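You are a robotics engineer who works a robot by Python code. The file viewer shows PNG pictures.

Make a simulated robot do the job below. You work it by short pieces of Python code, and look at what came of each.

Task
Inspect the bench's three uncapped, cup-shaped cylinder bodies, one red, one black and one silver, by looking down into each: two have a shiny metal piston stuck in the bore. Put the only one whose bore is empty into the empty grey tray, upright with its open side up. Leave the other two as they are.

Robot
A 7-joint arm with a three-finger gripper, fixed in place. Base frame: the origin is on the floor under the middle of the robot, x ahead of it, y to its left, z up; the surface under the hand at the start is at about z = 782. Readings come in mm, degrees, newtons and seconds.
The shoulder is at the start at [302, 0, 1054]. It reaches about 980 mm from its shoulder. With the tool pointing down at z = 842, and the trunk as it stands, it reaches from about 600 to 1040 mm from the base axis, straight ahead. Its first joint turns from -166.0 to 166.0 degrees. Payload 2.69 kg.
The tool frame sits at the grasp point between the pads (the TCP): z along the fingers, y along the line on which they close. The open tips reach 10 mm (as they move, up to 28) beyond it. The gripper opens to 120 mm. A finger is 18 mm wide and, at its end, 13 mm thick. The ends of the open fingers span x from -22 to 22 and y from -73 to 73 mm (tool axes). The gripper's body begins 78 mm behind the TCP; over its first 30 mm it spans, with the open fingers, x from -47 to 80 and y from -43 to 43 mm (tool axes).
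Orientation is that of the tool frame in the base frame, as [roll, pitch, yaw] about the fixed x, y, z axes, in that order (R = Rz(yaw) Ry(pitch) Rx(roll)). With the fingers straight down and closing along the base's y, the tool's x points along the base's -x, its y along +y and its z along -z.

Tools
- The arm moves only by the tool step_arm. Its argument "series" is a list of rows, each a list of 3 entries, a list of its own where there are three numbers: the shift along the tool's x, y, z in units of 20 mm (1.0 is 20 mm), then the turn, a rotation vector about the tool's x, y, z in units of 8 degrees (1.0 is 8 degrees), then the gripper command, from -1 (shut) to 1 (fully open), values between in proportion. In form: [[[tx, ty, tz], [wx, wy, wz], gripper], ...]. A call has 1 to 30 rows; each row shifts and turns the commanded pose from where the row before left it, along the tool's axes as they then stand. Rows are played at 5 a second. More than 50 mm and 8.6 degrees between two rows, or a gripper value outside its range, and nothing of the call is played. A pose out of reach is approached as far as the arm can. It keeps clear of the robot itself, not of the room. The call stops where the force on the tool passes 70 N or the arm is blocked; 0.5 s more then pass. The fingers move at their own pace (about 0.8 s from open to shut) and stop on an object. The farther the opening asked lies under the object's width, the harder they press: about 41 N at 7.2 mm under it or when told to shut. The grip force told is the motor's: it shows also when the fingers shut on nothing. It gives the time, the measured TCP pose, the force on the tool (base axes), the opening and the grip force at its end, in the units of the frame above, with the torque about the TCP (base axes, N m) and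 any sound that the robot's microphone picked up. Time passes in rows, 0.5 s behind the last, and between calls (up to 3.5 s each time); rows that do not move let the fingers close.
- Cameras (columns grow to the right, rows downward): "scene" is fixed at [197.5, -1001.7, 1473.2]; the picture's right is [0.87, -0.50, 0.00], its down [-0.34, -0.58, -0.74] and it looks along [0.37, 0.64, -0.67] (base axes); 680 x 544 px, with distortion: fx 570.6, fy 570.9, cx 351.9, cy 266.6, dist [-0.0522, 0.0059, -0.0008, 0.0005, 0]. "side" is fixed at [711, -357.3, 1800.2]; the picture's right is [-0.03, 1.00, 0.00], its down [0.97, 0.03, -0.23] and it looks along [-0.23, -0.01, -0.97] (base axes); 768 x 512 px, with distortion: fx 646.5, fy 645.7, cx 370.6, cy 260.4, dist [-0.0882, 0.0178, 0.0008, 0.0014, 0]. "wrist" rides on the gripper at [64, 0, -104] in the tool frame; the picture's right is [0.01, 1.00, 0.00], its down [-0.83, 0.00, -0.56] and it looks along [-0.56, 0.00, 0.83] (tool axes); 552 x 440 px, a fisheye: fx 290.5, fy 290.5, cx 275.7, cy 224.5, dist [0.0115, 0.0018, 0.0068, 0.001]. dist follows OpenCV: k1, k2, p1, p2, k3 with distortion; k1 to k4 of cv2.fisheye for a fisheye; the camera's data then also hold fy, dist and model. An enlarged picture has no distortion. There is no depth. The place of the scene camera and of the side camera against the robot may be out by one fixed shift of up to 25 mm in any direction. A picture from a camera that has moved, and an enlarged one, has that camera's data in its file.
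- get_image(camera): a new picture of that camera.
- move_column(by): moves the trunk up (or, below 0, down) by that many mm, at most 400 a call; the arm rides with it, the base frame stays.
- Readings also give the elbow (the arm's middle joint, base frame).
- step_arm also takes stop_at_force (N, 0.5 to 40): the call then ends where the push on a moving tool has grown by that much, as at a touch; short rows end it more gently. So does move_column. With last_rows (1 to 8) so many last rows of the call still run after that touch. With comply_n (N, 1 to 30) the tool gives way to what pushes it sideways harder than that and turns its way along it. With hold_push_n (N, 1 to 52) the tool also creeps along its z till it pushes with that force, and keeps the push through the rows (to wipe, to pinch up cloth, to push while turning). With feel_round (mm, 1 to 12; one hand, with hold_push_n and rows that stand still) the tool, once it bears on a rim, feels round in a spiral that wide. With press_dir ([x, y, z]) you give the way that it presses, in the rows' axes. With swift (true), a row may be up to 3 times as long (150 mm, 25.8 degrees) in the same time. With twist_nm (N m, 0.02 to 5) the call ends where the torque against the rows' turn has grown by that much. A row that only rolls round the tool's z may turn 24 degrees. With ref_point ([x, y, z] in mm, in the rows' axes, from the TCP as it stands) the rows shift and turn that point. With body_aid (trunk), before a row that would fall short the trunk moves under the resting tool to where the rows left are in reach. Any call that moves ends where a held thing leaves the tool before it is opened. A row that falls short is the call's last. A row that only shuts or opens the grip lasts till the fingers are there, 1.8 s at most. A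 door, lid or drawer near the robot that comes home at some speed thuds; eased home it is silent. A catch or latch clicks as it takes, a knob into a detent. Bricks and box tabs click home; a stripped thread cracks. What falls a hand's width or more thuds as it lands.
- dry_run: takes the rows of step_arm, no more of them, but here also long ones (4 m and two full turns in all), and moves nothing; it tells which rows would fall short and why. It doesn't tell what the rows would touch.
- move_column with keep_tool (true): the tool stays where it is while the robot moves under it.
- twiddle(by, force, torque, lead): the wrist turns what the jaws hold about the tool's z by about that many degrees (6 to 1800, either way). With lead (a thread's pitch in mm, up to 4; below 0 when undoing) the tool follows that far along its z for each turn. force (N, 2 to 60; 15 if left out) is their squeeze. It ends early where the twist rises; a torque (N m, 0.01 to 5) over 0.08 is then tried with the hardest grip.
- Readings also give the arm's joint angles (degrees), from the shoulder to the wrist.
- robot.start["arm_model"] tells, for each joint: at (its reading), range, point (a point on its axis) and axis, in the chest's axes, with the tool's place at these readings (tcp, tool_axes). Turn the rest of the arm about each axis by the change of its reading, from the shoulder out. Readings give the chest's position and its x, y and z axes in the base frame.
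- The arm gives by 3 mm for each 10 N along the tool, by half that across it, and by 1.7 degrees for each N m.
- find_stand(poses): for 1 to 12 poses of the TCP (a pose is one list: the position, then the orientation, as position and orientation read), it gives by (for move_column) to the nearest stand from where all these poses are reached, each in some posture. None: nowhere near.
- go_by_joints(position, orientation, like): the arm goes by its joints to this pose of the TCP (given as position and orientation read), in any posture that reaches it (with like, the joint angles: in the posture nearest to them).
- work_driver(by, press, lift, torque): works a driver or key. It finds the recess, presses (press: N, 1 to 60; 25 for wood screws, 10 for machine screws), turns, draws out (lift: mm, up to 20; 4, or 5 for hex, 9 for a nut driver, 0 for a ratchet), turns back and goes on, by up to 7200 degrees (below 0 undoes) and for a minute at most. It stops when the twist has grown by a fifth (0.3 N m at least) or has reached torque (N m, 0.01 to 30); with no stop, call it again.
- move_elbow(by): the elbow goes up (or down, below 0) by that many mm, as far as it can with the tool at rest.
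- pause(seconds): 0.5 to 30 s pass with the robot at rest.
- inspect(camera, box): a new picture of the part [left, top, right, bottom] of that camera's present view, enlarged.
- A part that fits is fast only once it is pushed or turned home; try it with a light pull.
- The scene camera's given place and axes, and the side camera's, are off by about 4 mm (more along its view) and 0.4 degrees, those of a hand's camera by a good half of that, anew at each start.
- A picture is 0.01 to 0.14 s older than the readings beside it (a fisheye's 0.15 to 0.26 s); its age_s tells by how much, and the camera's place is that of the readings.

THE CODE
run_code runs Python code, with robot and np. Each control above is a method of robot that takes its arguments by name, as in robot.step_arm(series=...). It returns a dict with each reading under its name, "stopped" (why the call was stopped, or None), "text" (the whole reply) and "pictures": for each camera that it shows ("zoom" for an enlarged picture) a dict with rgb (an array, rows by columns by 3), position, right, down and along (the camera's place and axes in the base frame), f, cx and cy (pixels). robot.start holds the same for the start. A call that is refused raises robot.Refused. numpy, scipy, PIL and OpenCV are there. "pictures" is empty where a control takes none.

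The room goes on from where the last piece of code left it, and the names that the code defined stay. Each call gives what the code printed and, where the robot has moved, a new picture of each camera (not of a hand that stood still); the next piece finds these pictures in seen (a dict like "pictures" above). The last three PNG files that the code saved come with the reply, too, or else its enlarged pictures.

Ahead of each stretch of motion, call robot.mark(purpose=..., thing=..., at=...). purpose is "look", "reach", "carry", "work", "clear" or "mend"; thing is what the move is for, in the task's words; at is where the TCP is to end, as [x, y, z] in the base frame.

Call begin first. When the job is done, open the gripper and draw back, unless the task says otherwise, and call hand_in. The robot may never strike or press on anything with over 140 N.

Request:
begin()

```text
The code runs in /workdir/runs/start0.
time_s: 0.0
position: [631.6, -312.5, 1068.3]
orientation: [180.0, 0.0, -180.0]
contact_force: [0.8, 0.6, 0.5]
moment: [-0.02, 0.0, 0.01]
finger_gap: 120.1
grip_force: 0.0
joint angles: [49.8, 12.9, 7.4, 103.9, -1.9, 63.3, -41.8]
elbow: [387.3, -90.4, 1427.2]
trunk travel left (down, up): [-351.0, 235.0]
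chest position: [303.5, 0.2, 1052.1]
chest axes: [[1.0, 0.0002, -0.0009], [-0.0002, 1.0, 0.0003], [0.0009, -0.0003, 1.0]]
at 0 s; pictures: scene, wrist, side
```

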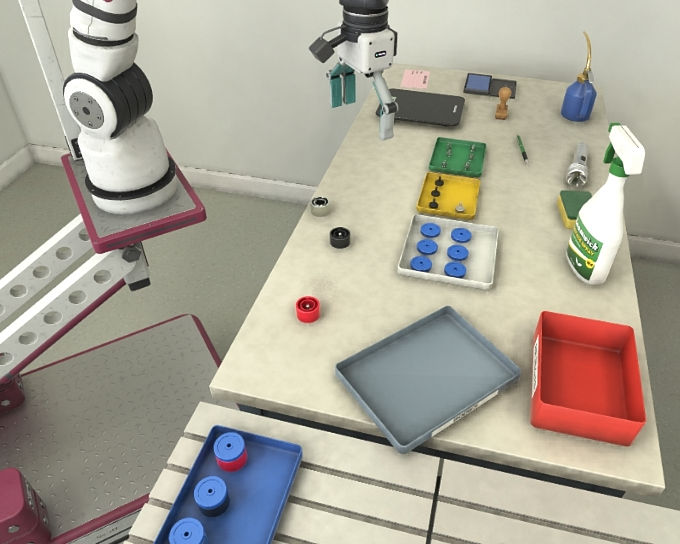

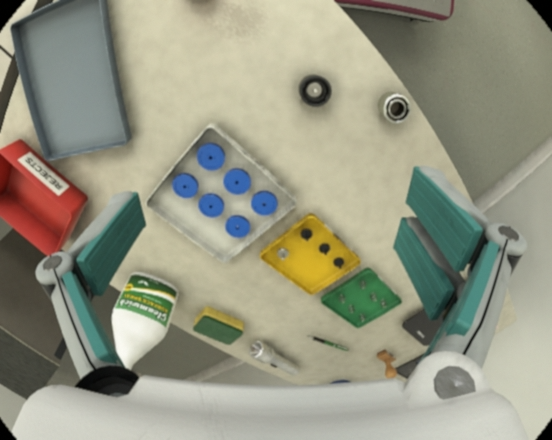

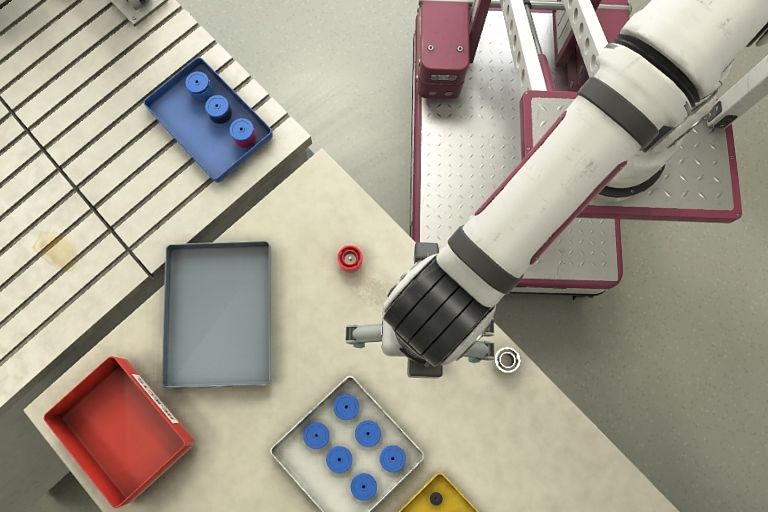

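```python
from PIL import Image
import numpy as np
print(robot.start.keys())
print(robot.start["arm_model"])
def zoom(cam, box, name):
    r = robot.inspect(camera=cam, box=box)
    p = r['pictures']['zoom']
    Image.fromarray(p['rgb']).save(name)
    print({k:v for k,v in p.items() if k!='rgb'}, p['rgb'].shape)
    return p
z1 = zoom('side',[320,232,380,284],'a.png')
z2 = zoom('side',[478,334,538,386],'b.png')
z3 = zoom('wrist',[285,55,425,140],'c.png')
```

```text
dict_keys(['stopped', 'text', 'time_s', 'position', 'orientation', 'contact_force', 'moment', 'finger_gap', 'grip_force', 'joint angles', 'elbow', 'trunk travel left (down, up)', 'chest position', 'chest axes', 'pictures', 'arm_model'])
{'at': [49.84, 12.91, 7.4, 103.87, -1.88, 63.34, -41.81], 'range': [[-164.0, 164.0], [-84.0, 118.0], [-147.0, 147.0], [2.0, 147.0], [-164.0, 164.0], [-115.0, 115.0], [-172.0, 172.0]], 'point': [[-0.8, 0.3, -156.3], [-1.0, 0.4, 1.5], [15.9, -19.7, 116.2], [83.0, -91.7, 375.4], [169.2, -170.5, 360.0], [326.9, -311.4, 254.0], [326.9, -311.4, 184.0]], 'axis': [[0.0009, -0.0003, -1.0], [0.7643, 0.6449, 0.0005], [0.1432, -0.1704, 0.9749], [0.6769, 0.7355, 0.0291], [0.6667, -0.5957, -0.4479], [0.6663, 0.7457, -0.0001], [0.0006, -0.0007, -1.0]], 'slides': [False, False, False, False, False, False, False], 'tcp': [327.0, -311.5, 18.6], 'tool_axes': [[-1.0, -0.0004, -0.0006], [-0.0004, 1.0, -0.0007], [0.0006, -0.0007, -1.0]]}
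{'position': array([ 711. , -357.3, 1800.2]), 'right': array([-0.0309,  0.9995,  0.    ]), 'down': array([ 0.9734,  0.0301, -0.227 ]), 'along': array([-0.2269, -0.007 , -0.9739]), 'f': 6347.4, 'cx': 586.6, 'cy': 279.3, 'age_s': 0.033} (512, 768, 3)
{'position': array([ 711. , -357.3, 1800.2]), 'right': array([-0.0309,  0.9995,  0.    ]), 'down': array([ 0.9734,  0.0301, -0.227 ]), 'along': array([-0.2269, -0.007 , -0.9739]), 'f': 6264.1, 'cx': -955.0, 'cy': -716.4, 'age_s': 0.033} (512, 768, 3)
{'position': array([ 567.8, -311.5, 1172.9]), 'right': array([-5.9e-03,  1.0e+00, -8.0e-04]), 'down': array([0.8318, 0.0054, 0.5551]), 'along': array([ 0.5551,  0.0027, -0.8318]), 'f': 907.1, 'cx': -30.2, 'cy': 741.9, 'age_s': 0.2} (552, 552, 3)
at 0 s; pictures: a.png, b.png, c.png
```

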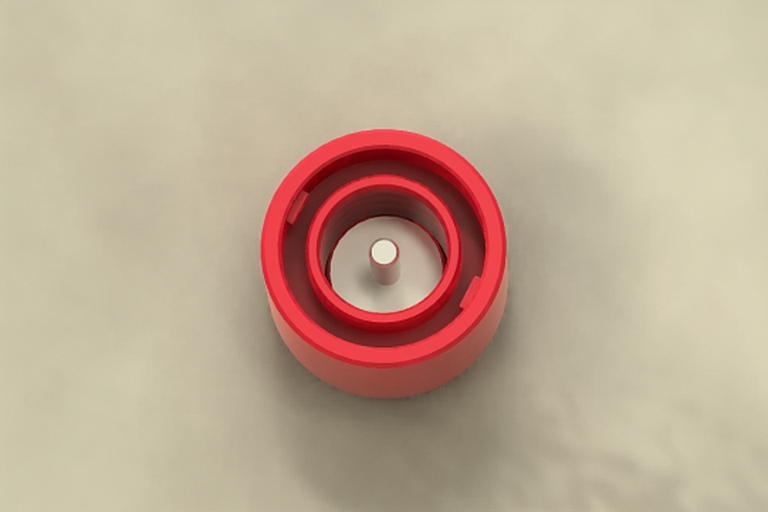

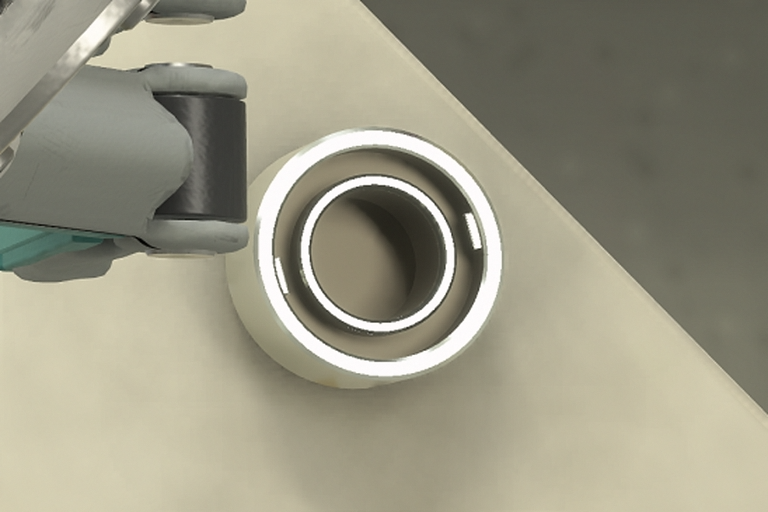

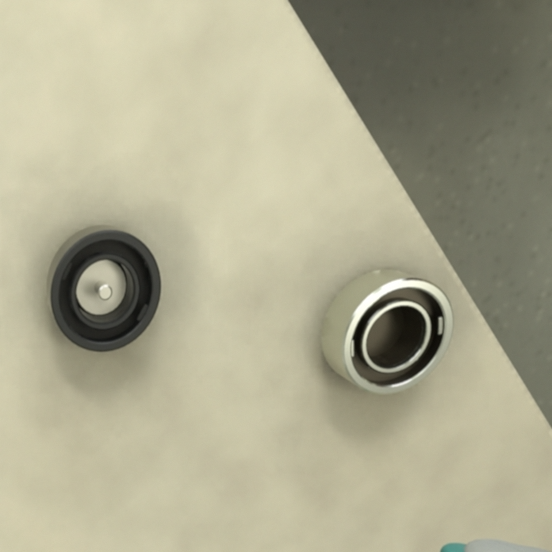

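```python
z4 = zoom('scene',[295,185,345,225],'a.png')
z5 = zoom('wrist',[370,82,422,134],'b.png')
z6 = zoom('scene',[325,295,535,463],'c.png')
```

```text
{'position': array([  197.5, -1001.7,  1473.2]), 'right': array([ 0.8651, -0.5016,  0.    ]), 'down': array([-0.335 , -0.5777, -0.7443]), 'along': array([ 0.3734,  0.6439, -0.6678]), 'f': 7742.9, 'cx': 773.4, 'cy': 1108.5, 'age_s': 0.024} (545, 680, 3)
{'position': array([ 567.8, -311.5, 1172.9]), 'right': array([-5.9e-03,  1.0e+00, -8.0e-04]), 'down': array([0.8318, 0.0054, 0.5551]), 'along': array([ 0.5551,  0.0027, -0.8318]), 'f': 2059.2, 'cx': -700.8, 'cy': 1222.0, 'age_s': 0.2} (552, 552, 3)
{'position': array([  197.5, -1001.7,  1473.2]), 'right': array([ 0.8651, -0.5016,  0.    ]), 'down': array([-0.335 , -0.5777, -0.7443]), 'along': array([ 0.3734,  0.6439, -0.6678]), 'f': 1826.9, 'cx': 86.8, 'cy': -91.0, 'age_s': 0.024} (545, 680, 3)
at 0 s; pictures: a.png, b.png, c.png
```

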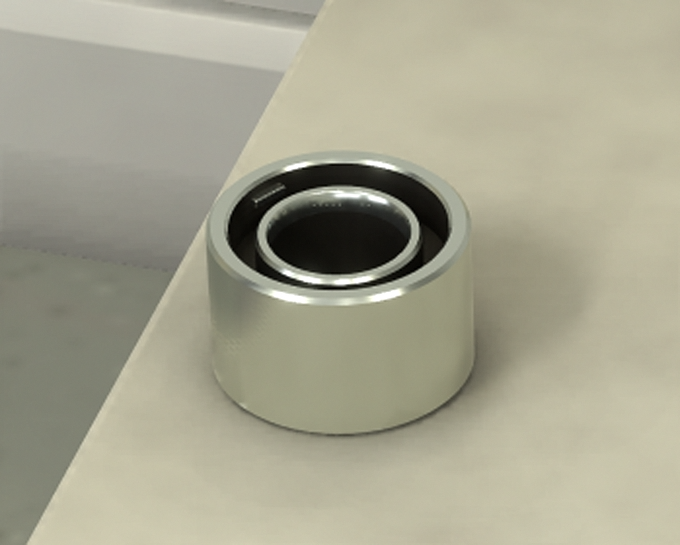

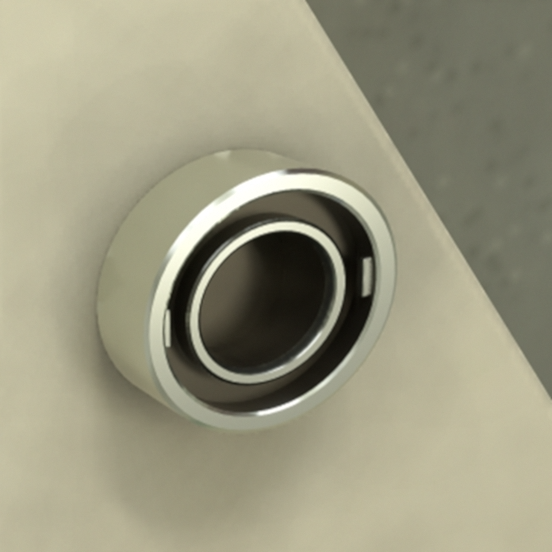

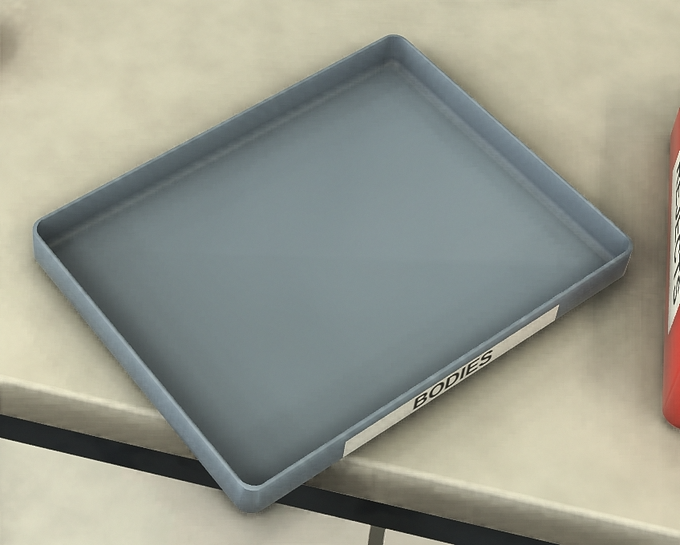

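```python
import cv2
def ray(p,u,v):
    if 'dist' in p and p.get('dist') is not None:
        K=np.array([[p['f'],0,p['cx']],[0,p.get('fy',p['f']),p['cy']],[0,0,1.]])
        pt=np.array([[[u,v]]],float)
        if 'fish' in str(p.get('model')):
            x,y=cv2.fisheye.undistortPoints(pt,K,np.array(p['dist'],float))[0,0]
        else:
            x,y=cv2.undistortPoints(pt,K,np.array(p['dist'],float))[0,0]
    else:
        x=(u-p['cx'])/p['f']; y=(v-p['cy'])/p['f']
    d=x*np.array(p['right'])+y*np.array(p['down'])+np.array(p['along'])
    return np.array(p['position'],float), d/np.linalg.norm(d)
def atz(p,u,v,z):
    o,d=ray(p,u,v); return o+d*(z-o[2])/d[2]
def tri(rs):
    A=np.zeros((3,3));b=np.zeros(3)
    for o,d in rs:
        M=np.eye(3)-np.outer(d,d);A+=M;b+=M@o
    x=np.linalg.solve(A,b)
    return x,[np.linalg.norm(np.cross(x-o,d)) for o,d in rs]
np.set_printoptions(precision=1,suppress=True)
rs=[ray(z2,379,254),ray(z4,339,229),ray(z5,271,299)]
print(tri(rs[:2]),tri(rs), tri(rs[1:]))
for z in (800,805,810,815):
    print(z, atz(z2,379,254,z),atz(z4,339,229,z),atz(z5,271,299,z))
    print(' dia', np.linalg.norm(atz(z2,254,254,z)-atz(z2,505,254,z)),np.linalg.norm(atz(z4,206,229,z)-atz(z4,472,229,z)))
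P=robot.start['pictures']
print({k:v for k,v in P['wrist'].items() if k!='rgb'})
# tray corners
sc=[(394,35),(632,243),(249,491),(33,227)]
sd=[(270,386),(163,387),(165,244),(269,241)]
for a,b in zip(sc,sd):
    print(tri([ray(z6,*a),ray(P['side'],*b)]))
print('red',tri([ray(z1,384,247),ray(P['scene'],307.5,304)]))
print('black', atz(z3,105,290,807), atz(P['scene'],340,233,807))
print('tray from wrist', atz(P['wrist'],130,143,805), atz(P['wrist'],48,160,805))
```

```text
(array([ 624.5, -144.3,  792.4]), [np.float64(4.728230349945241), np.float64(4.7282303499455045)]) (array([ 626.6, -144.7,  792.8]), [np.float64(2.948862693404844), np.float64(6.758409343516807), np.float64(4.31420957551801)]) (array([ 626.5, -141.9,  790.9]), [np.float64(5.420594884510483), np.float64(5.420594884510335)])
800 [ 629.  -148.6  800. ] [ 616.4 -150.3  800. ] [ 629.7 -148.6  800. ]
 dia 39.71666119999685 39.65177456445081
805 [ 629.4 -149.7  805. ] [ 613.3 -156.6  805. ] [ 628.9 -150.8  805. ]
 dia 39.51811760271633 39.357272376657924
810 [ 629.9 -150.7  810. ] [ 610.2 -162.9  810. ] [ 628.1 -153.   810. ]
 dia 39.319574005435776 39.062770188864924
815 [ 630.3 -151.8  815. ] [ 607.  -169.3  815. ] [ 627.2 -155.2  815. ]
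 dia 39.121030408155285 38.76826800107188
{'position': array([ 567.8, -311.5, 1172.9]), 'right': array([-0.,  1., -0.]), 'down': array([0.8, 0. , 0.6]), 'along': array([ 0.6,  0. , -0.8]), 'f': 290.5, 'cx': 275.7, 'cy': 224.5, 'fy': 290.5, 'dist': array([0., 0., 0., 0.]), 'model': 'fisheye', 'age_s': 0.2}
(array([ 674.8, -510.1,  788. ]), [np.float64(6.062598801799042), np.float64(6.0625988017989725)])
(array([ 684. , -676.1,  793.6]), [np.float64(5.090749852454844), np.float64(5.090749852454524)])
(array([ 457.1, -694.8,  798.6]), [np.float64(4.487692565538481), np.float64(4.487692565538515)])
(array([ 446.7, -527.9,  793.4]), [np.float64(3.0362701703455306), np.float64(3.0362701703454658)])
red (array([ 469.1, -395.3,  796.2]), [np.float64(4.268371096566992), np.float64(4.268371096566911)])
black [ 614.  -262.3  807. ] [ 597.9 -266.8  807. ]
tray from wrist [ 676.4 -516.8  805. ] [ 688.6 -684.4  805. ]
at 0 s; pictures: none, as the robot has not moved
```

```python
from scipy.spatial.transform import Rotation as Rot
state=dict(robot.start)
def Rof(o): return Rot.from_euler('xyz',o,degrees=True).as_matrix()
RD=Rof([180,0,180])
def g(mm): return float(np.clip(mm/60-1,-1,1))
def rows_for(pts,grips,Rend=RD):
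    p=np.array(state['position'],float); R0=Rof(state['orientation']); R=R0.copy()
    rv=Rot.from_matrix(R0.T@Rend).as_rotvec(); n=len(pts); rows=[]
    for q,gr in zip(pts,grips):
        t=R.T@(np.array(q)-p)/20
        rows.append([t.tolist(),(np.degrees(rv)/n/8).tolist(),float(gr)])
        R=R@Rot.from_rotvec(rv/n).as_matrix(); p=np.array(q,float)
    return rows
def bez(ctrl,n):
    from math import comb
    c=np.array(ctrl,float);k=len(c)-1;t=np.linspace(0,1,400)
    B=sum(comb(k,i)*((1-t)**(k-i)*t**i)[:,None]*c[i] for i in range(k+1))
    s=np.r_[0,np.cumsum(np.linalg.norm(np.diff(B,axis=0),axis=1))]
    u=np.arange(1,n+1)/n; e=(3*u**2-2*u**3)*s[-1]
    return np.stack([np.interp(e,s,B[:,i]) for i in range(3)],1)
def run(rows,**k):
    global state
    r=robot.step_arm(series=rows,**k); state=r; print(r['text']); return r
tc=np.mean([atz(P['side'],*b,805) for b in sd],0); print('tray centre',tc,[atz(P['side'],*b,805) for b in sd])
print(robot.find_stand(poses=[[629,-150,813,180,0,180],[tc[0],tc[1],815,180,0,180]])['text'])
p0=np.array(state['position']); above=np.array([629,-150,870.])
pts=bez([p0,[629,-150,990],above],10)
rows=rows_for(pts,np.linspace(1,g(70),11)[1:])
d=robot.dry_run(series=rows+[[[0,0,57/20],[0,0,0],g(70)]]);print(d['text'])
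```

```text
tray centre [ 570.6 -602.6  805. ] [array([ 680. , -511.3,  805. ]), array([ 688. , -676.1,  805. ]), array([ 462.2, -695.5,  805. ]), array([ 452.3, -527.6,  805. ])]
by: 0.0
every row is in reach
at 0 s; pictures: scene, wrist, side
```

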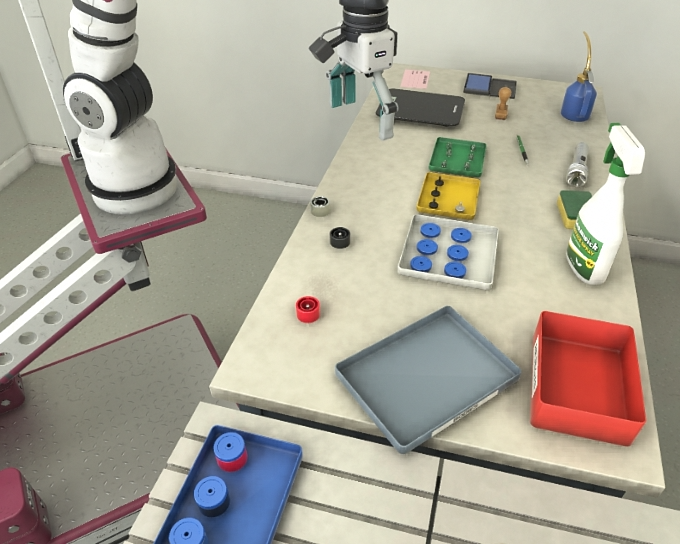

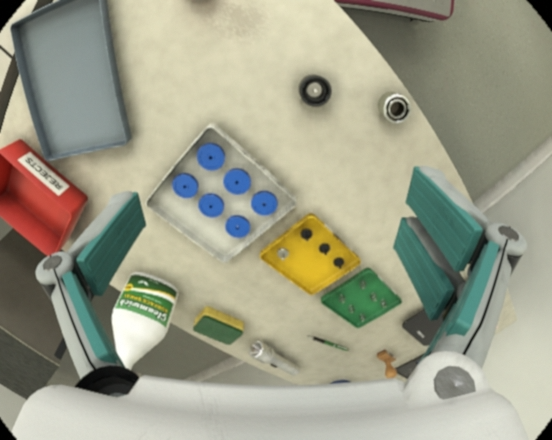

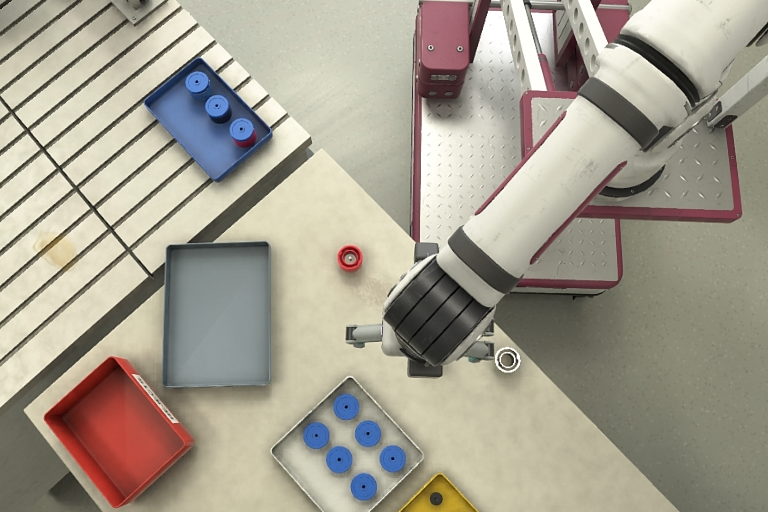

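```python
robot.mark(purpose="reach",thing="silver cylinder body with the empty bore",at=[629,-150,814])
r=run(rows)
```

```text
time_s: 3.1
position: [627.2, -148.9, 871.9]
orientation: [-179.8, -0.1, 179.8]
contact_force: [-0.1, 0.0, 0.1]
moment: [-0.02, -0.02, 0.03]
finger_gap: 70.2
grip_force: 0.2
joint angles: [32.9, 20.7, 9.5, 134.3, -8.3, 25.5, -16.2]
elbow: [454.2, -91.4, 1408.7]
joints allow a turn about the tool's z of: [260.0, -210.0]
trunk travel left (down, up): [-351.0, 235.0]
chest position: [303.6, 0.4, 1052.1]
chest axes: [[1.0, 0.0, -0.001], [0.0, 1.0, 0.0001], [0.001, -0.0001, 1.0]]
at 3 s; pictures: scene, wrist, side
```

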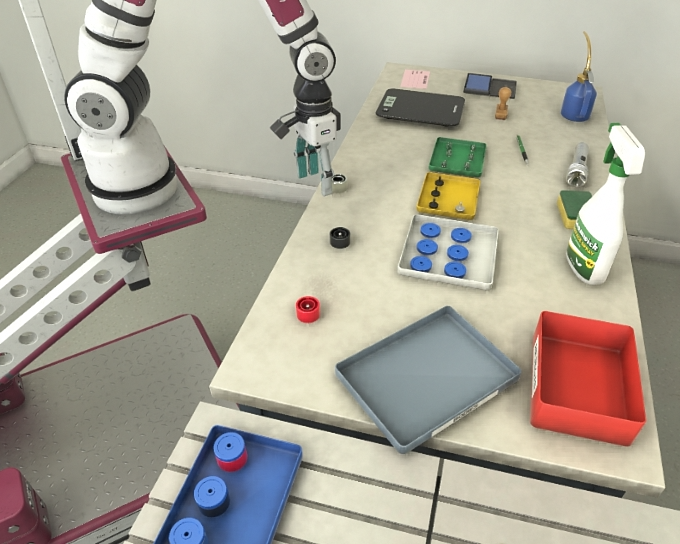

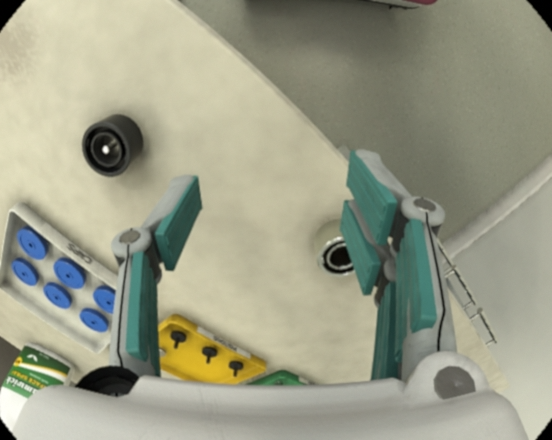

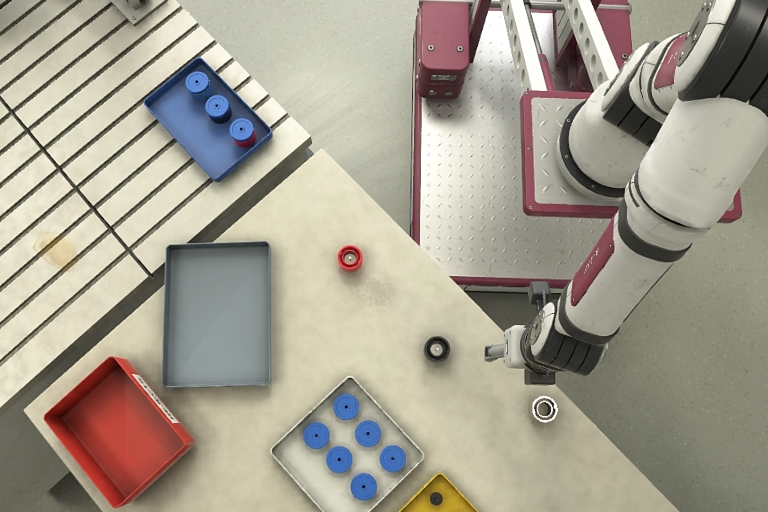

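```python
y1 = zoom('side',[514,383,574,435],'a.png')
y2 = zoom('side',[407,323,467,375],'b.png')
y3 = zoom('wrist',[300,205,390,295],'c.png')
```

```text
{'position': array([ 711. , -357.3, 1800.2]), 'right': array([-0.,  1.,  0.]), 'down': array([ 1. ,  0. , -0.2]), 'along': array([-0.2, -0. , -1. ]), 'f': 6172.8, 'cx': -1288.8, 'cy': -1179.9, 'age_s': 0.016} (512, 768, 3)
{'position': array([ 711. , -357.3, 1800.2]), 'right': array([-0.,  1.,  0.]), 'down': array([ 1. ,  0. , -0.2]), 'along': array([-0.2, -0. , -1. ]), 'f': 6315.9, 'cx': -266.7, 'cy': -613.0, 'age_s': 0.016} (512, 768, 3)
{'position': array([ 563.6, -148.5,  977.1]), 'right': array([-0.,  1., -0.]), 'down': array([0.8, 0. , 0.6]), 'along': array([ 0.6, -0. , -0.8]), 'f': 1630.0, 'cx': -137.1, 'cy': 120.7, 'age_s': 0.183} (552, 552, 3)
at 3 s; pictures: a.png, b.png, c.png
```

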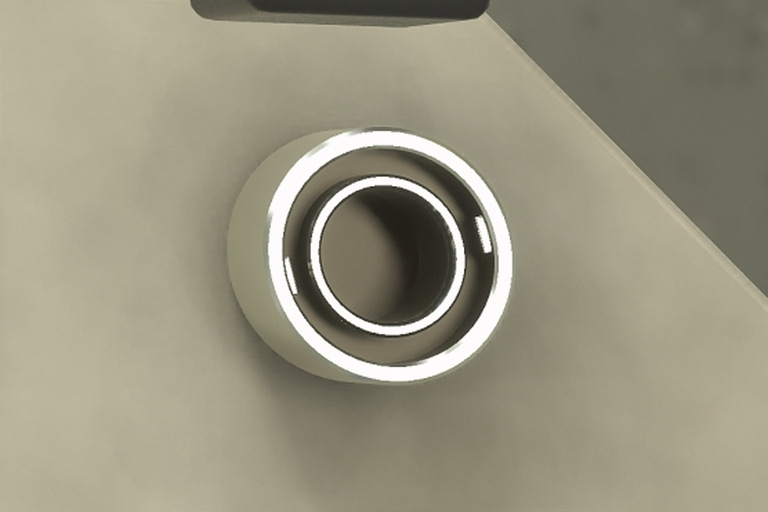

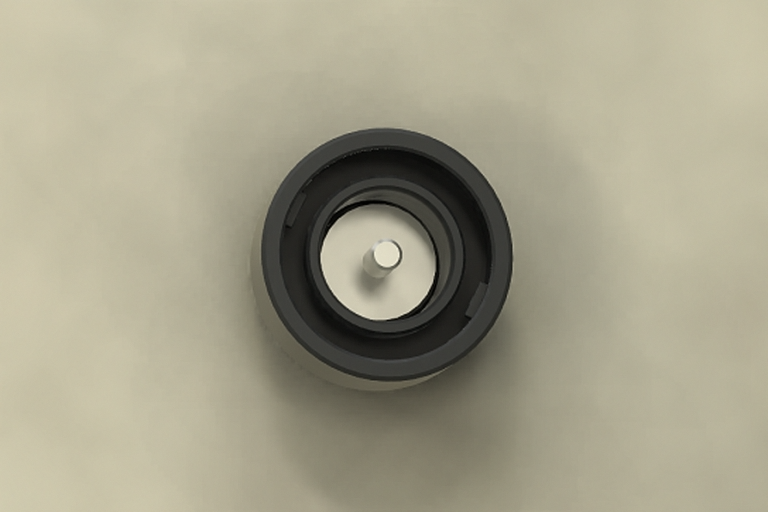

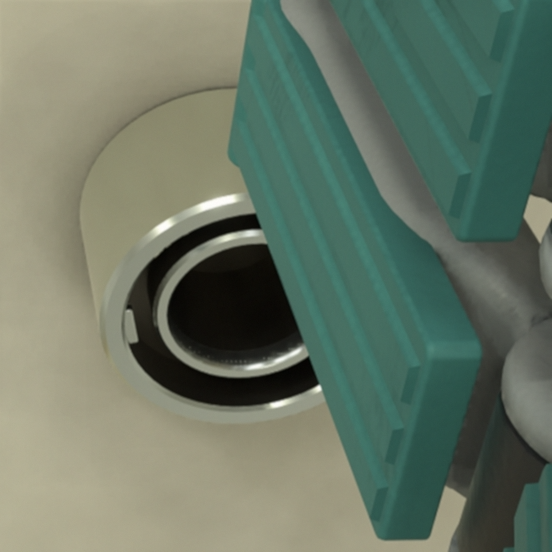

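```python
y4 = zoom('scene',[280,130,370,202],'d.png')
y5 = zoom('side',[514,383,574,435],'e.png')
y6 = zoom('side',[320,232,380,284],'f.png')
```

```text
{'position': array([  197.5, -1001.7,  1473.2]), 'right': array([ 0.9, -0.5,  0. ]), 'down': array([-0.3, -0.6, -0.7]), 'along': array([ 0.4,  0.6, -0.7]), 'f': 4295.9, 'cx': 543.1, 'cy': 1031.3, 'age_s': 0.041} (545, 680, 3)
{'position': array([ 711. , -357.3, 1800.2]), 'right': array([-0.,  1.,  0.]), 'down': array([ 1. ,  0. , -0.2]), 'along': array([-0.2, -0. , -1. ]), 'f': 6172.8, 'cx': -1288.8, 'cy': -1179.9, 'age_s': 0.016} (512, 768, 3)
{'position': array([ 711. , -357.3, 1800.2]), 'right': array([-0.,  1.,  0.]), 'down': array([ 1. ,  0. , -0.2]), 'along': array([-0.2, -0. , -1. ]), 'f': 6347.4, 'cx': 586.6, 'cy': 279.3, 'age_s': 0.016} (512, 768, 3)
at 3 s; pictures: d.png, e.png, f.png
```

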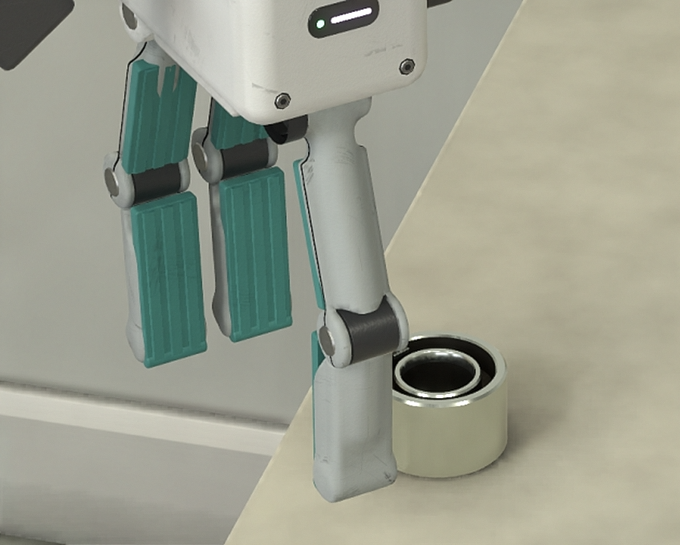

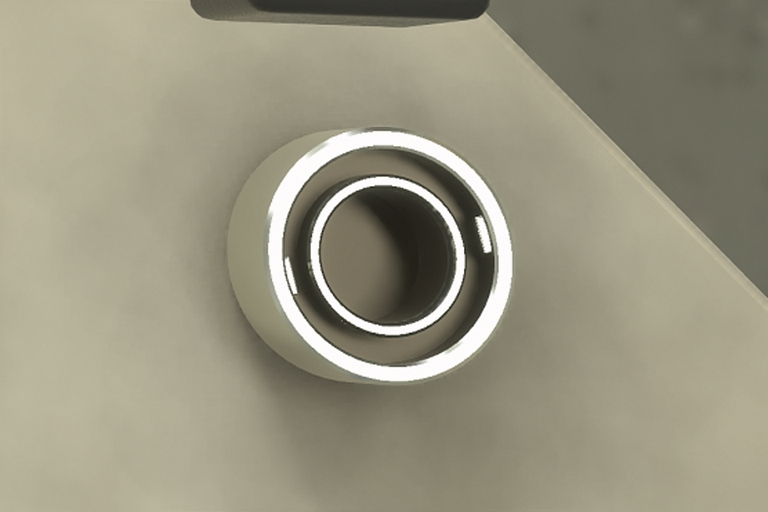

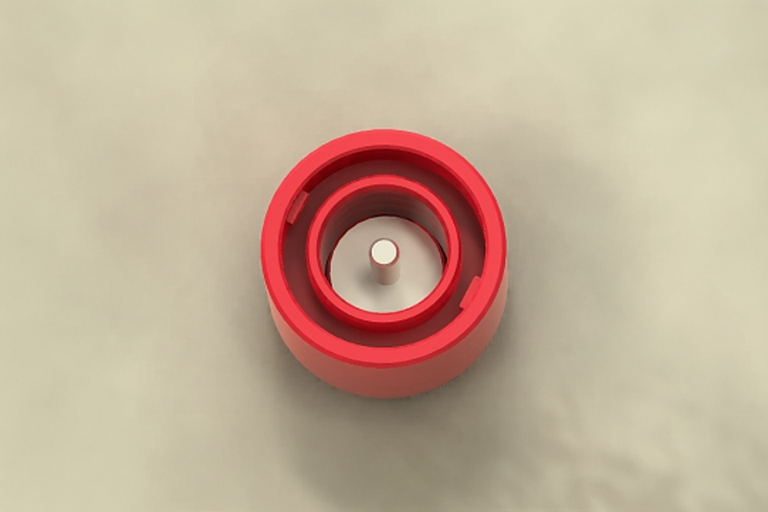

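```python
for z in (803,805,807,809):
    print(z, atz(y1,389,256,z), atz(y3,247,305,z), atz(y4,441,371,z))
print('black', tri([ray(z3,105,290),ray(seen['wrist'],105.5,149)]), atz(y2,387,254,804.5))
y7=zoom('wrist',[75,108,150,183],'a.png')
```

```text
803 [702.4 -93.4 803. ] [709.2 -95.5 803. ] [687.2 -99.9 803. ]
805 [702.4 -94.  805. ] [707.5 -96.1 805. ] [ 685.7 -102.6  805. ]
807 [702.4 -94.5 807. ] [705.8 -96.7 807. ] [ 684.2 -105.3  807. ]
809 [702.4 -95.  809. ] [704.2 -97.3 809. ] [ 682.8 -108.   809. ]
black (array([ 614.1, -262.5,  809.5]), [np.float64(0.44322834248744153), np.float64(0.4432283424872236)]) [ 615.4 -257.7  804.5]
{'position': array([ 563.6, -148.5,  977.1]), 'right': array([-0.,  1., -0.]), 'down': array([0.8, 0. , 0.6]), 'along': array([ 0.6, -0. , -0.8]), 'f': 1343.0, 'cx': 1174.6, 'cy': 719.8, 'age_s': 0.183} (552, 552, 3)
at 3 s; pictures: a.png
```

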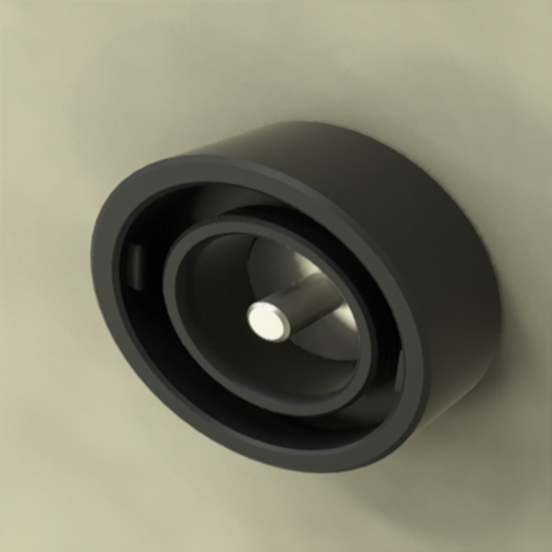

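```python
robot.mark(purpose="reach",thing="silver cylinder body with the empty bore",at=[703,-96.5,814])
p0=np.array(state['position'])
pts=bez([p0,[703,-96.5,872],[703,-96.5,848]],6)
r=run(rows_for(pts,[g(70)]*6))
w1=zoom('wrist',[216,130,336,250],'a.png')
w2=zoom('scene',[295,125,385,197],'b.png')
```

```text
time_s: 4.8
position: [703.7, -96.6, 849.4]
orientation: [179.8, 0.0, -179.7]
contact_force: [0.6, -0.3, -0.5]
moment: [0.0, -0.01, 0.02]
finger_gap: 70.2
grip_force: 0.1
joint angles: [21.1, 28.9, 8.9, 124.8, -9.0, 26.9, -5.7]
elbow: [515.9, -74.4, 1377.6]
joints allow a turn about the tool's z of: [250.0, -220.0]
trunk travel left (down, up): [-351.0, 235.0]
chest position: [303.6, 0.5, 1052.1]
chest axes: [[1.0, 0.0, -0.001], [0.0, 1.0, 0.0001], [0.001, -0.0001, 1.0]]
{'position': array([639.5, -97.6, 952.8]), 'right': array([-0.,  1.,  0.]), 'down': array([0.8, 0. , 0.6]), 'along': array([ 0.6,  0. , -0.8]), 'f': 1272.4, 'cx': 274.3, 'cy': 436.4, 'age_s': 0.193} (552, 552, 3)
{'position': array([  197.5, -1001.7,  1473.2]), 'right': array([ 0.9, -0.5,  0. ]), 'down': array([-0.3, -0.6, -0.7]), 'along': array([ 0.4,  0.6, -0.7]), 'f': 4296.8, 'cx': 430.0, 'cy': 1069.1, 'age_s': 0.018} (545, 680, 3)
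at 5 s; pictures: scene, wrist, side, a.png, b.png
```

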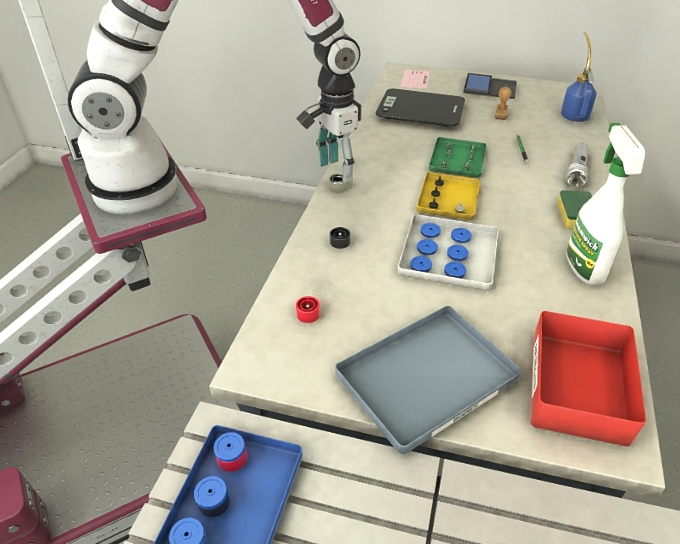

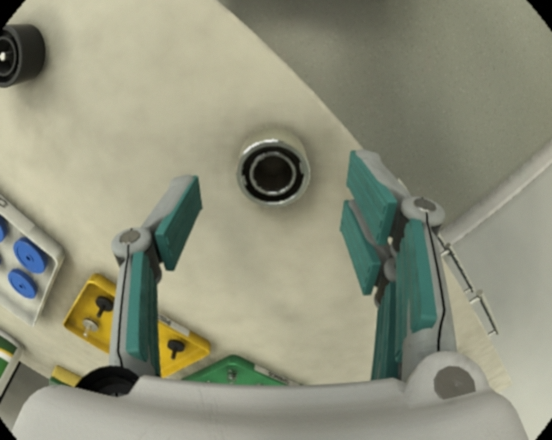

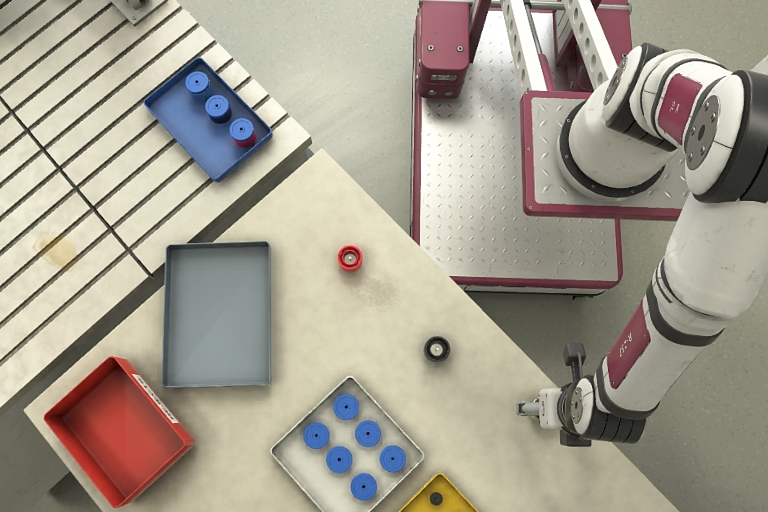

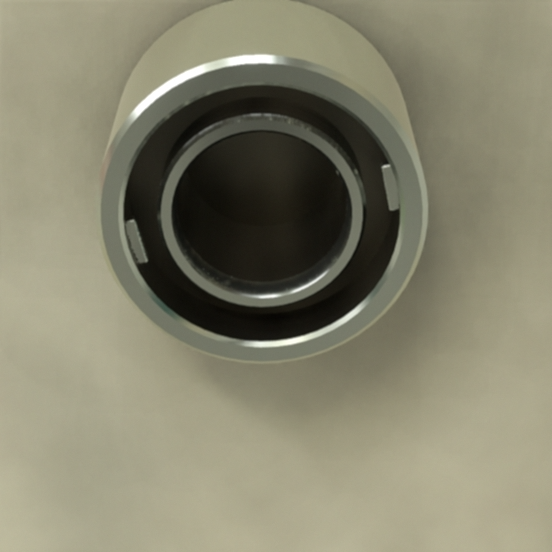

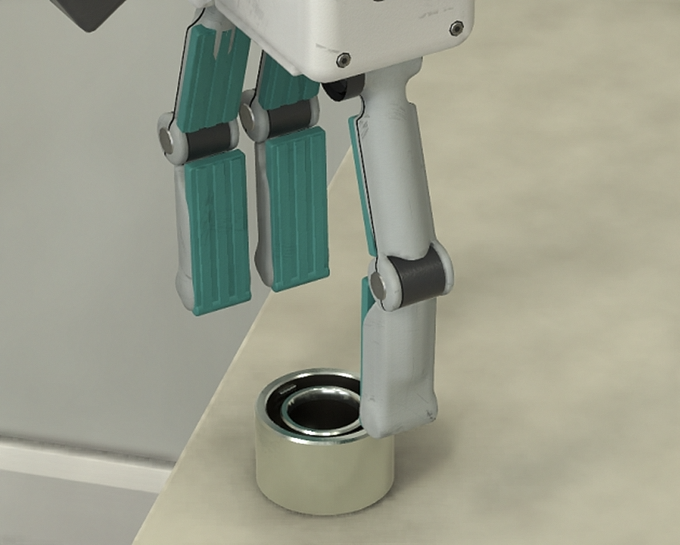

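```python
for z in (803,805,807,809):
    E=[atz(w1,*e,z) for e in [(101,212),(428,212),(264,55),(264,362)]]
    print(z,(E[2][0]+E[3][0])/2,(E[0][1]+E[1][1])/2,np.linalg.norm(E[0]-E[1]),np.linalg.norm(E[2]-E[3]))
print(tri([ray(w1,264,214),ray(y3,247,305)]))
```

```text
803 706.2642475233695 -97.53282626608292 41.398241494747886 41.88167121883705
805 705.3728690517624 -97.5337231116626 40.84552799014513 41.32250337879926
807 704.4814905801554 -97.53461995724226 40.292814485542344 40.76333553876137
809 703.5901121085483 -97.53551680282192 39.740100980939566 40.204167698723474
(array([702. , -97.8, 811.3]), [np.float64(0.26368538772150546), np.float64(0.2636853877215264)])
at 5 s; pictures: none, as the robot has not moved
```

```python
robot.mark(purpose="reach",thing="silver cylinder body with the empty bore",at=[704,-97.5,814.5])
p0=np.array(state['position']); tgt=np.array([704,-97.5,814.5])
pts=list(bez([p0,tgt],4))
rows=rows_for(pts,[g(70),g(66),g(62),g(58)])+[[[0,0,0],[0,0,0],g(32)]]
r=run(rows)
w2=zoom('scene',[300,140,380,204],'b.png')
```

```text
time_s: 6.9
position: [704.8, -98.3, 813.6]
orientation: [179.8, -0.1, 179.7]
contact_force: [0.4, -0.1, 0.7]
moment: [0.0, 0.02, -0.03]
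finger_gap: 39.2
grip_force: 36.0
joint angles: [19.6, 33.7, 7.0, 124.8, -10.0, 22.1, -4.2]
elbow: [539.7, -78.9, 1356.2]
joints allow a turn about the tool's z of: [250.0, -220.0]
trunk travel left (down, up): [-351.0, 235.0]
chest position: [303.7, 0.4, 1052.0]
chest axes: [[1.0, 0.0, -0.0011], [0.0, 1.0, 0.0001], [0.0011, -0.0001, 1.0]]
{'position': array([  197.5, -1001.7,  1473.2]), 'right': array([ 0.9, -0.5,  0. ]), 'down': array([-0.3, -0.6, -0.7]), 'along': array([ 0.4,  0.6, -0.7]), 'f': 4835.1, 'cx': 441.3, 'cy': 1075.2, 'age_s': 0.034} (545, 680, 3)
at 7 s; pictures: scene, wrist, side, b.png
```

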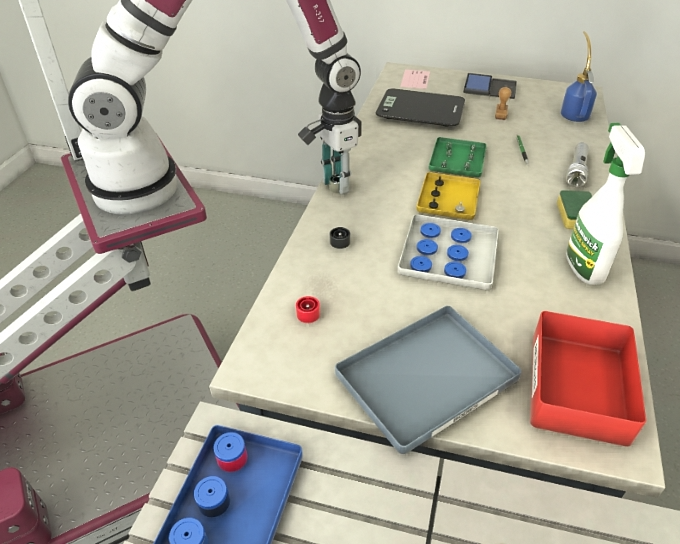

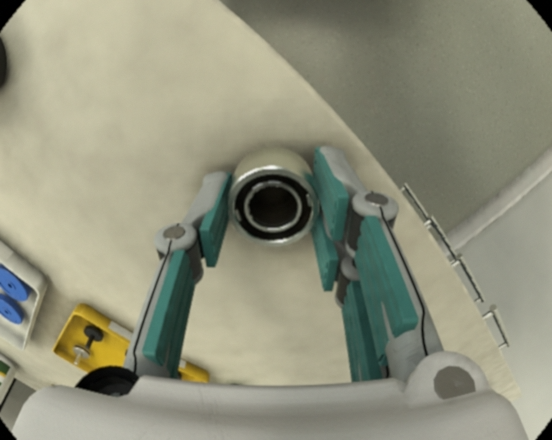

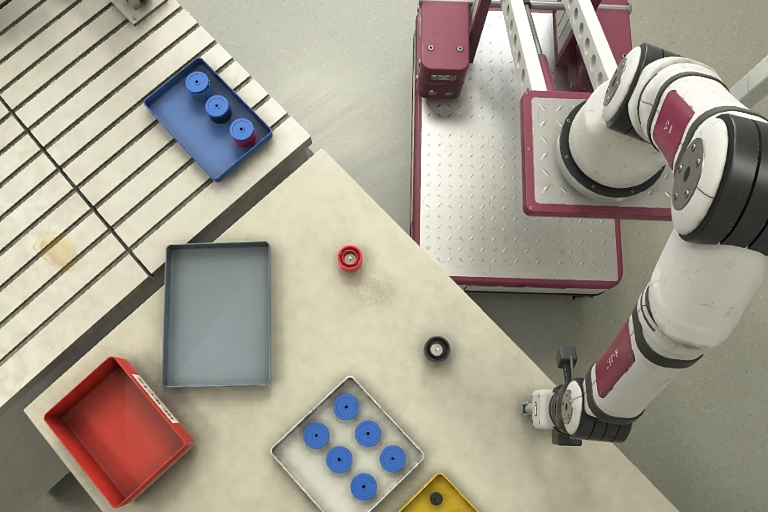

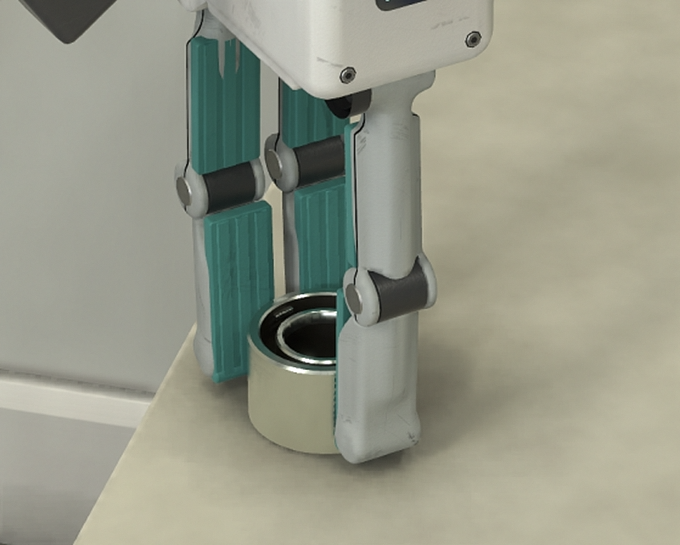

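```python
p0=np.array(state['position']); end=np.array([573,-601,827.])
pts=bez([p0,[p0[0],p0[1],905],[p0[0],p0[1],915],[end[0],end[1],915],[end[0],end[1],905],end],22)
print(pts)
rows=rows_for(pts,[g(32)]*len(pts))
d=robot.dry_run(series=rows);print(d['text'])
if 'every row is in reach' in d['text']:
    robot.mark(purpose="carry",thing="silver cylinder body to the empty grey tray",at=[573,-601,816])
    r=run(rows)
```

```text
[[ 704.8  -98.3  817.3]
 [ 704.8  -98.5  827.8]
 [ 704.3 -100.4  844.3]
 [ 701.8 -109.8  864. ]
 [ 696.2 -131.   879.4]
 [ 688.8 -159.5  889.3]
 [ 680.2 -192.3  895.9]
 [ 670.8 -228.1  900.4]
 [ 660.8 -266.1  903.4]
 [ 650.5 -305.4  905.2]
 [ 640.  -345.5  905.9]
 [ 629.5 -385.5  905.7]
 [ 619.2 -424.9  904.6]
 [ 609.2 -462.9  902.4]
 [ 599.8 -498.8  898.9]
 [ 591.1 -531.8  893.8]
 [ 583.5 -561.   886.3]
 [ 577.3 -584.5  874.6]
 [ 573.9 -597.6  857.5]
 [ 573.1 -600.7  841.2]
 [ 573.  -601.   830.7]
 [ 573.  -601.   827. ]]
every row is in reach
time_s: 11.8
position: [572.1, -600.8, 830.0]
orientation: [-179.8, 0.0, 179.9]
contact_force: [0.4, -0.6, 0.1]
moment: [0.0, -0.01, -0.04]
finger_gap: 39.2
grip_force: 36.2
joint angles: [69.4, 57.1, 6.8, 68.2, -7.1, 54.8, -61.4]
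elbow: [427.3, -326.6, 1235.8]
joints allow a turn about the tool's z of: [270.0, -130.0]
trunk travel left (down, up): [-351.0, 235.0]
chest position: [302.4, -1.3, 1052.6]
chest axes: [[1.0, -0.0001, -0.0009], [0.0001, 1.0, 0.0011], [0.0009, -0.0011, 1.0]]
at 12 s; pictures: scene, wrist, side
```

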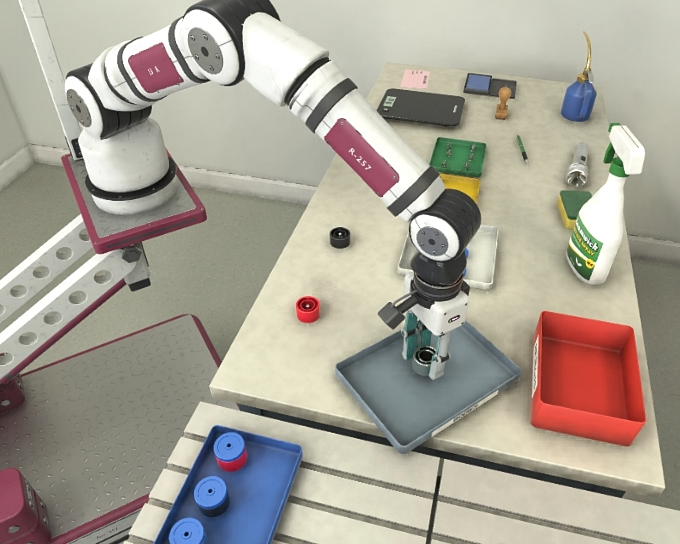

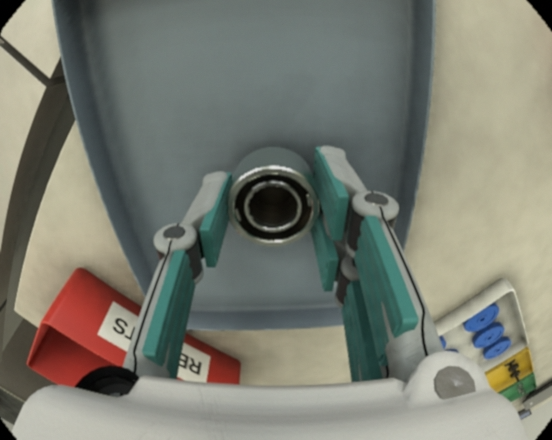

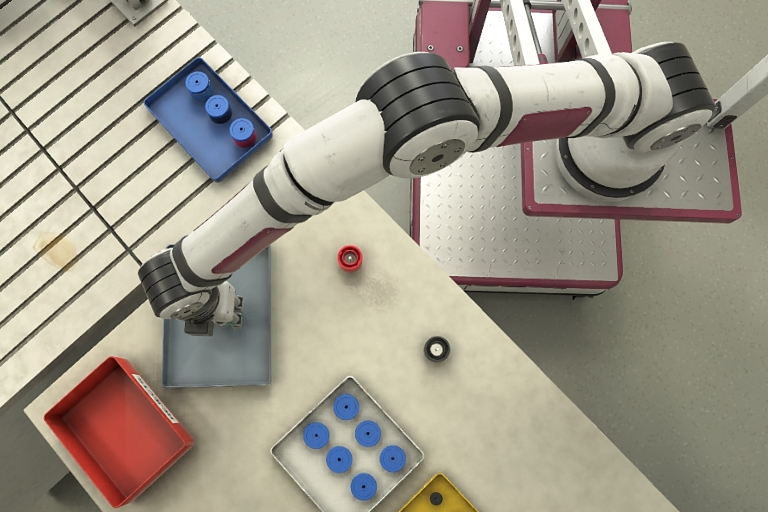

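```python
rows=[[[0,0,s/20],[0,0,0],g(32)] for s in (5,4,3,2,2,2,2)]
r=run(rows,stop_at_force=3)
```

```text
time_s: 13.2
position: [574.0, -602.2, 818.2]
orientation: [-179.8, 0.0, 179.9]
contact_force: [-0.6, -0.6, 1.0]
moment: [0.01, -0.04, -0.05]
finger_gap: 39.2
grip_force: 36.2
joint angles: [69.3, 58.3, 6.7, 67.9, -7.2, 54.0, -61.5]
elbow: [432.3, -330.5, 1225.1]
joints allow a turn about the tool's z of: [270.0, -130.0]
trunk travel left (down, up): [-351.0, 235.0]
chest position: [302.4, -1.2, 1052.6]
chest axes: [[1.0, 0.0, -0.0009], [0.0, 1.0, 0.001], [0.0009, -0.001, 1.0]]
stopped in row 5: the force on the tool changed by as much as was asked; the commanded pose now lies on the row's line, as far along as the tool got
at 13 s; pictures: scene, wrist, side
```

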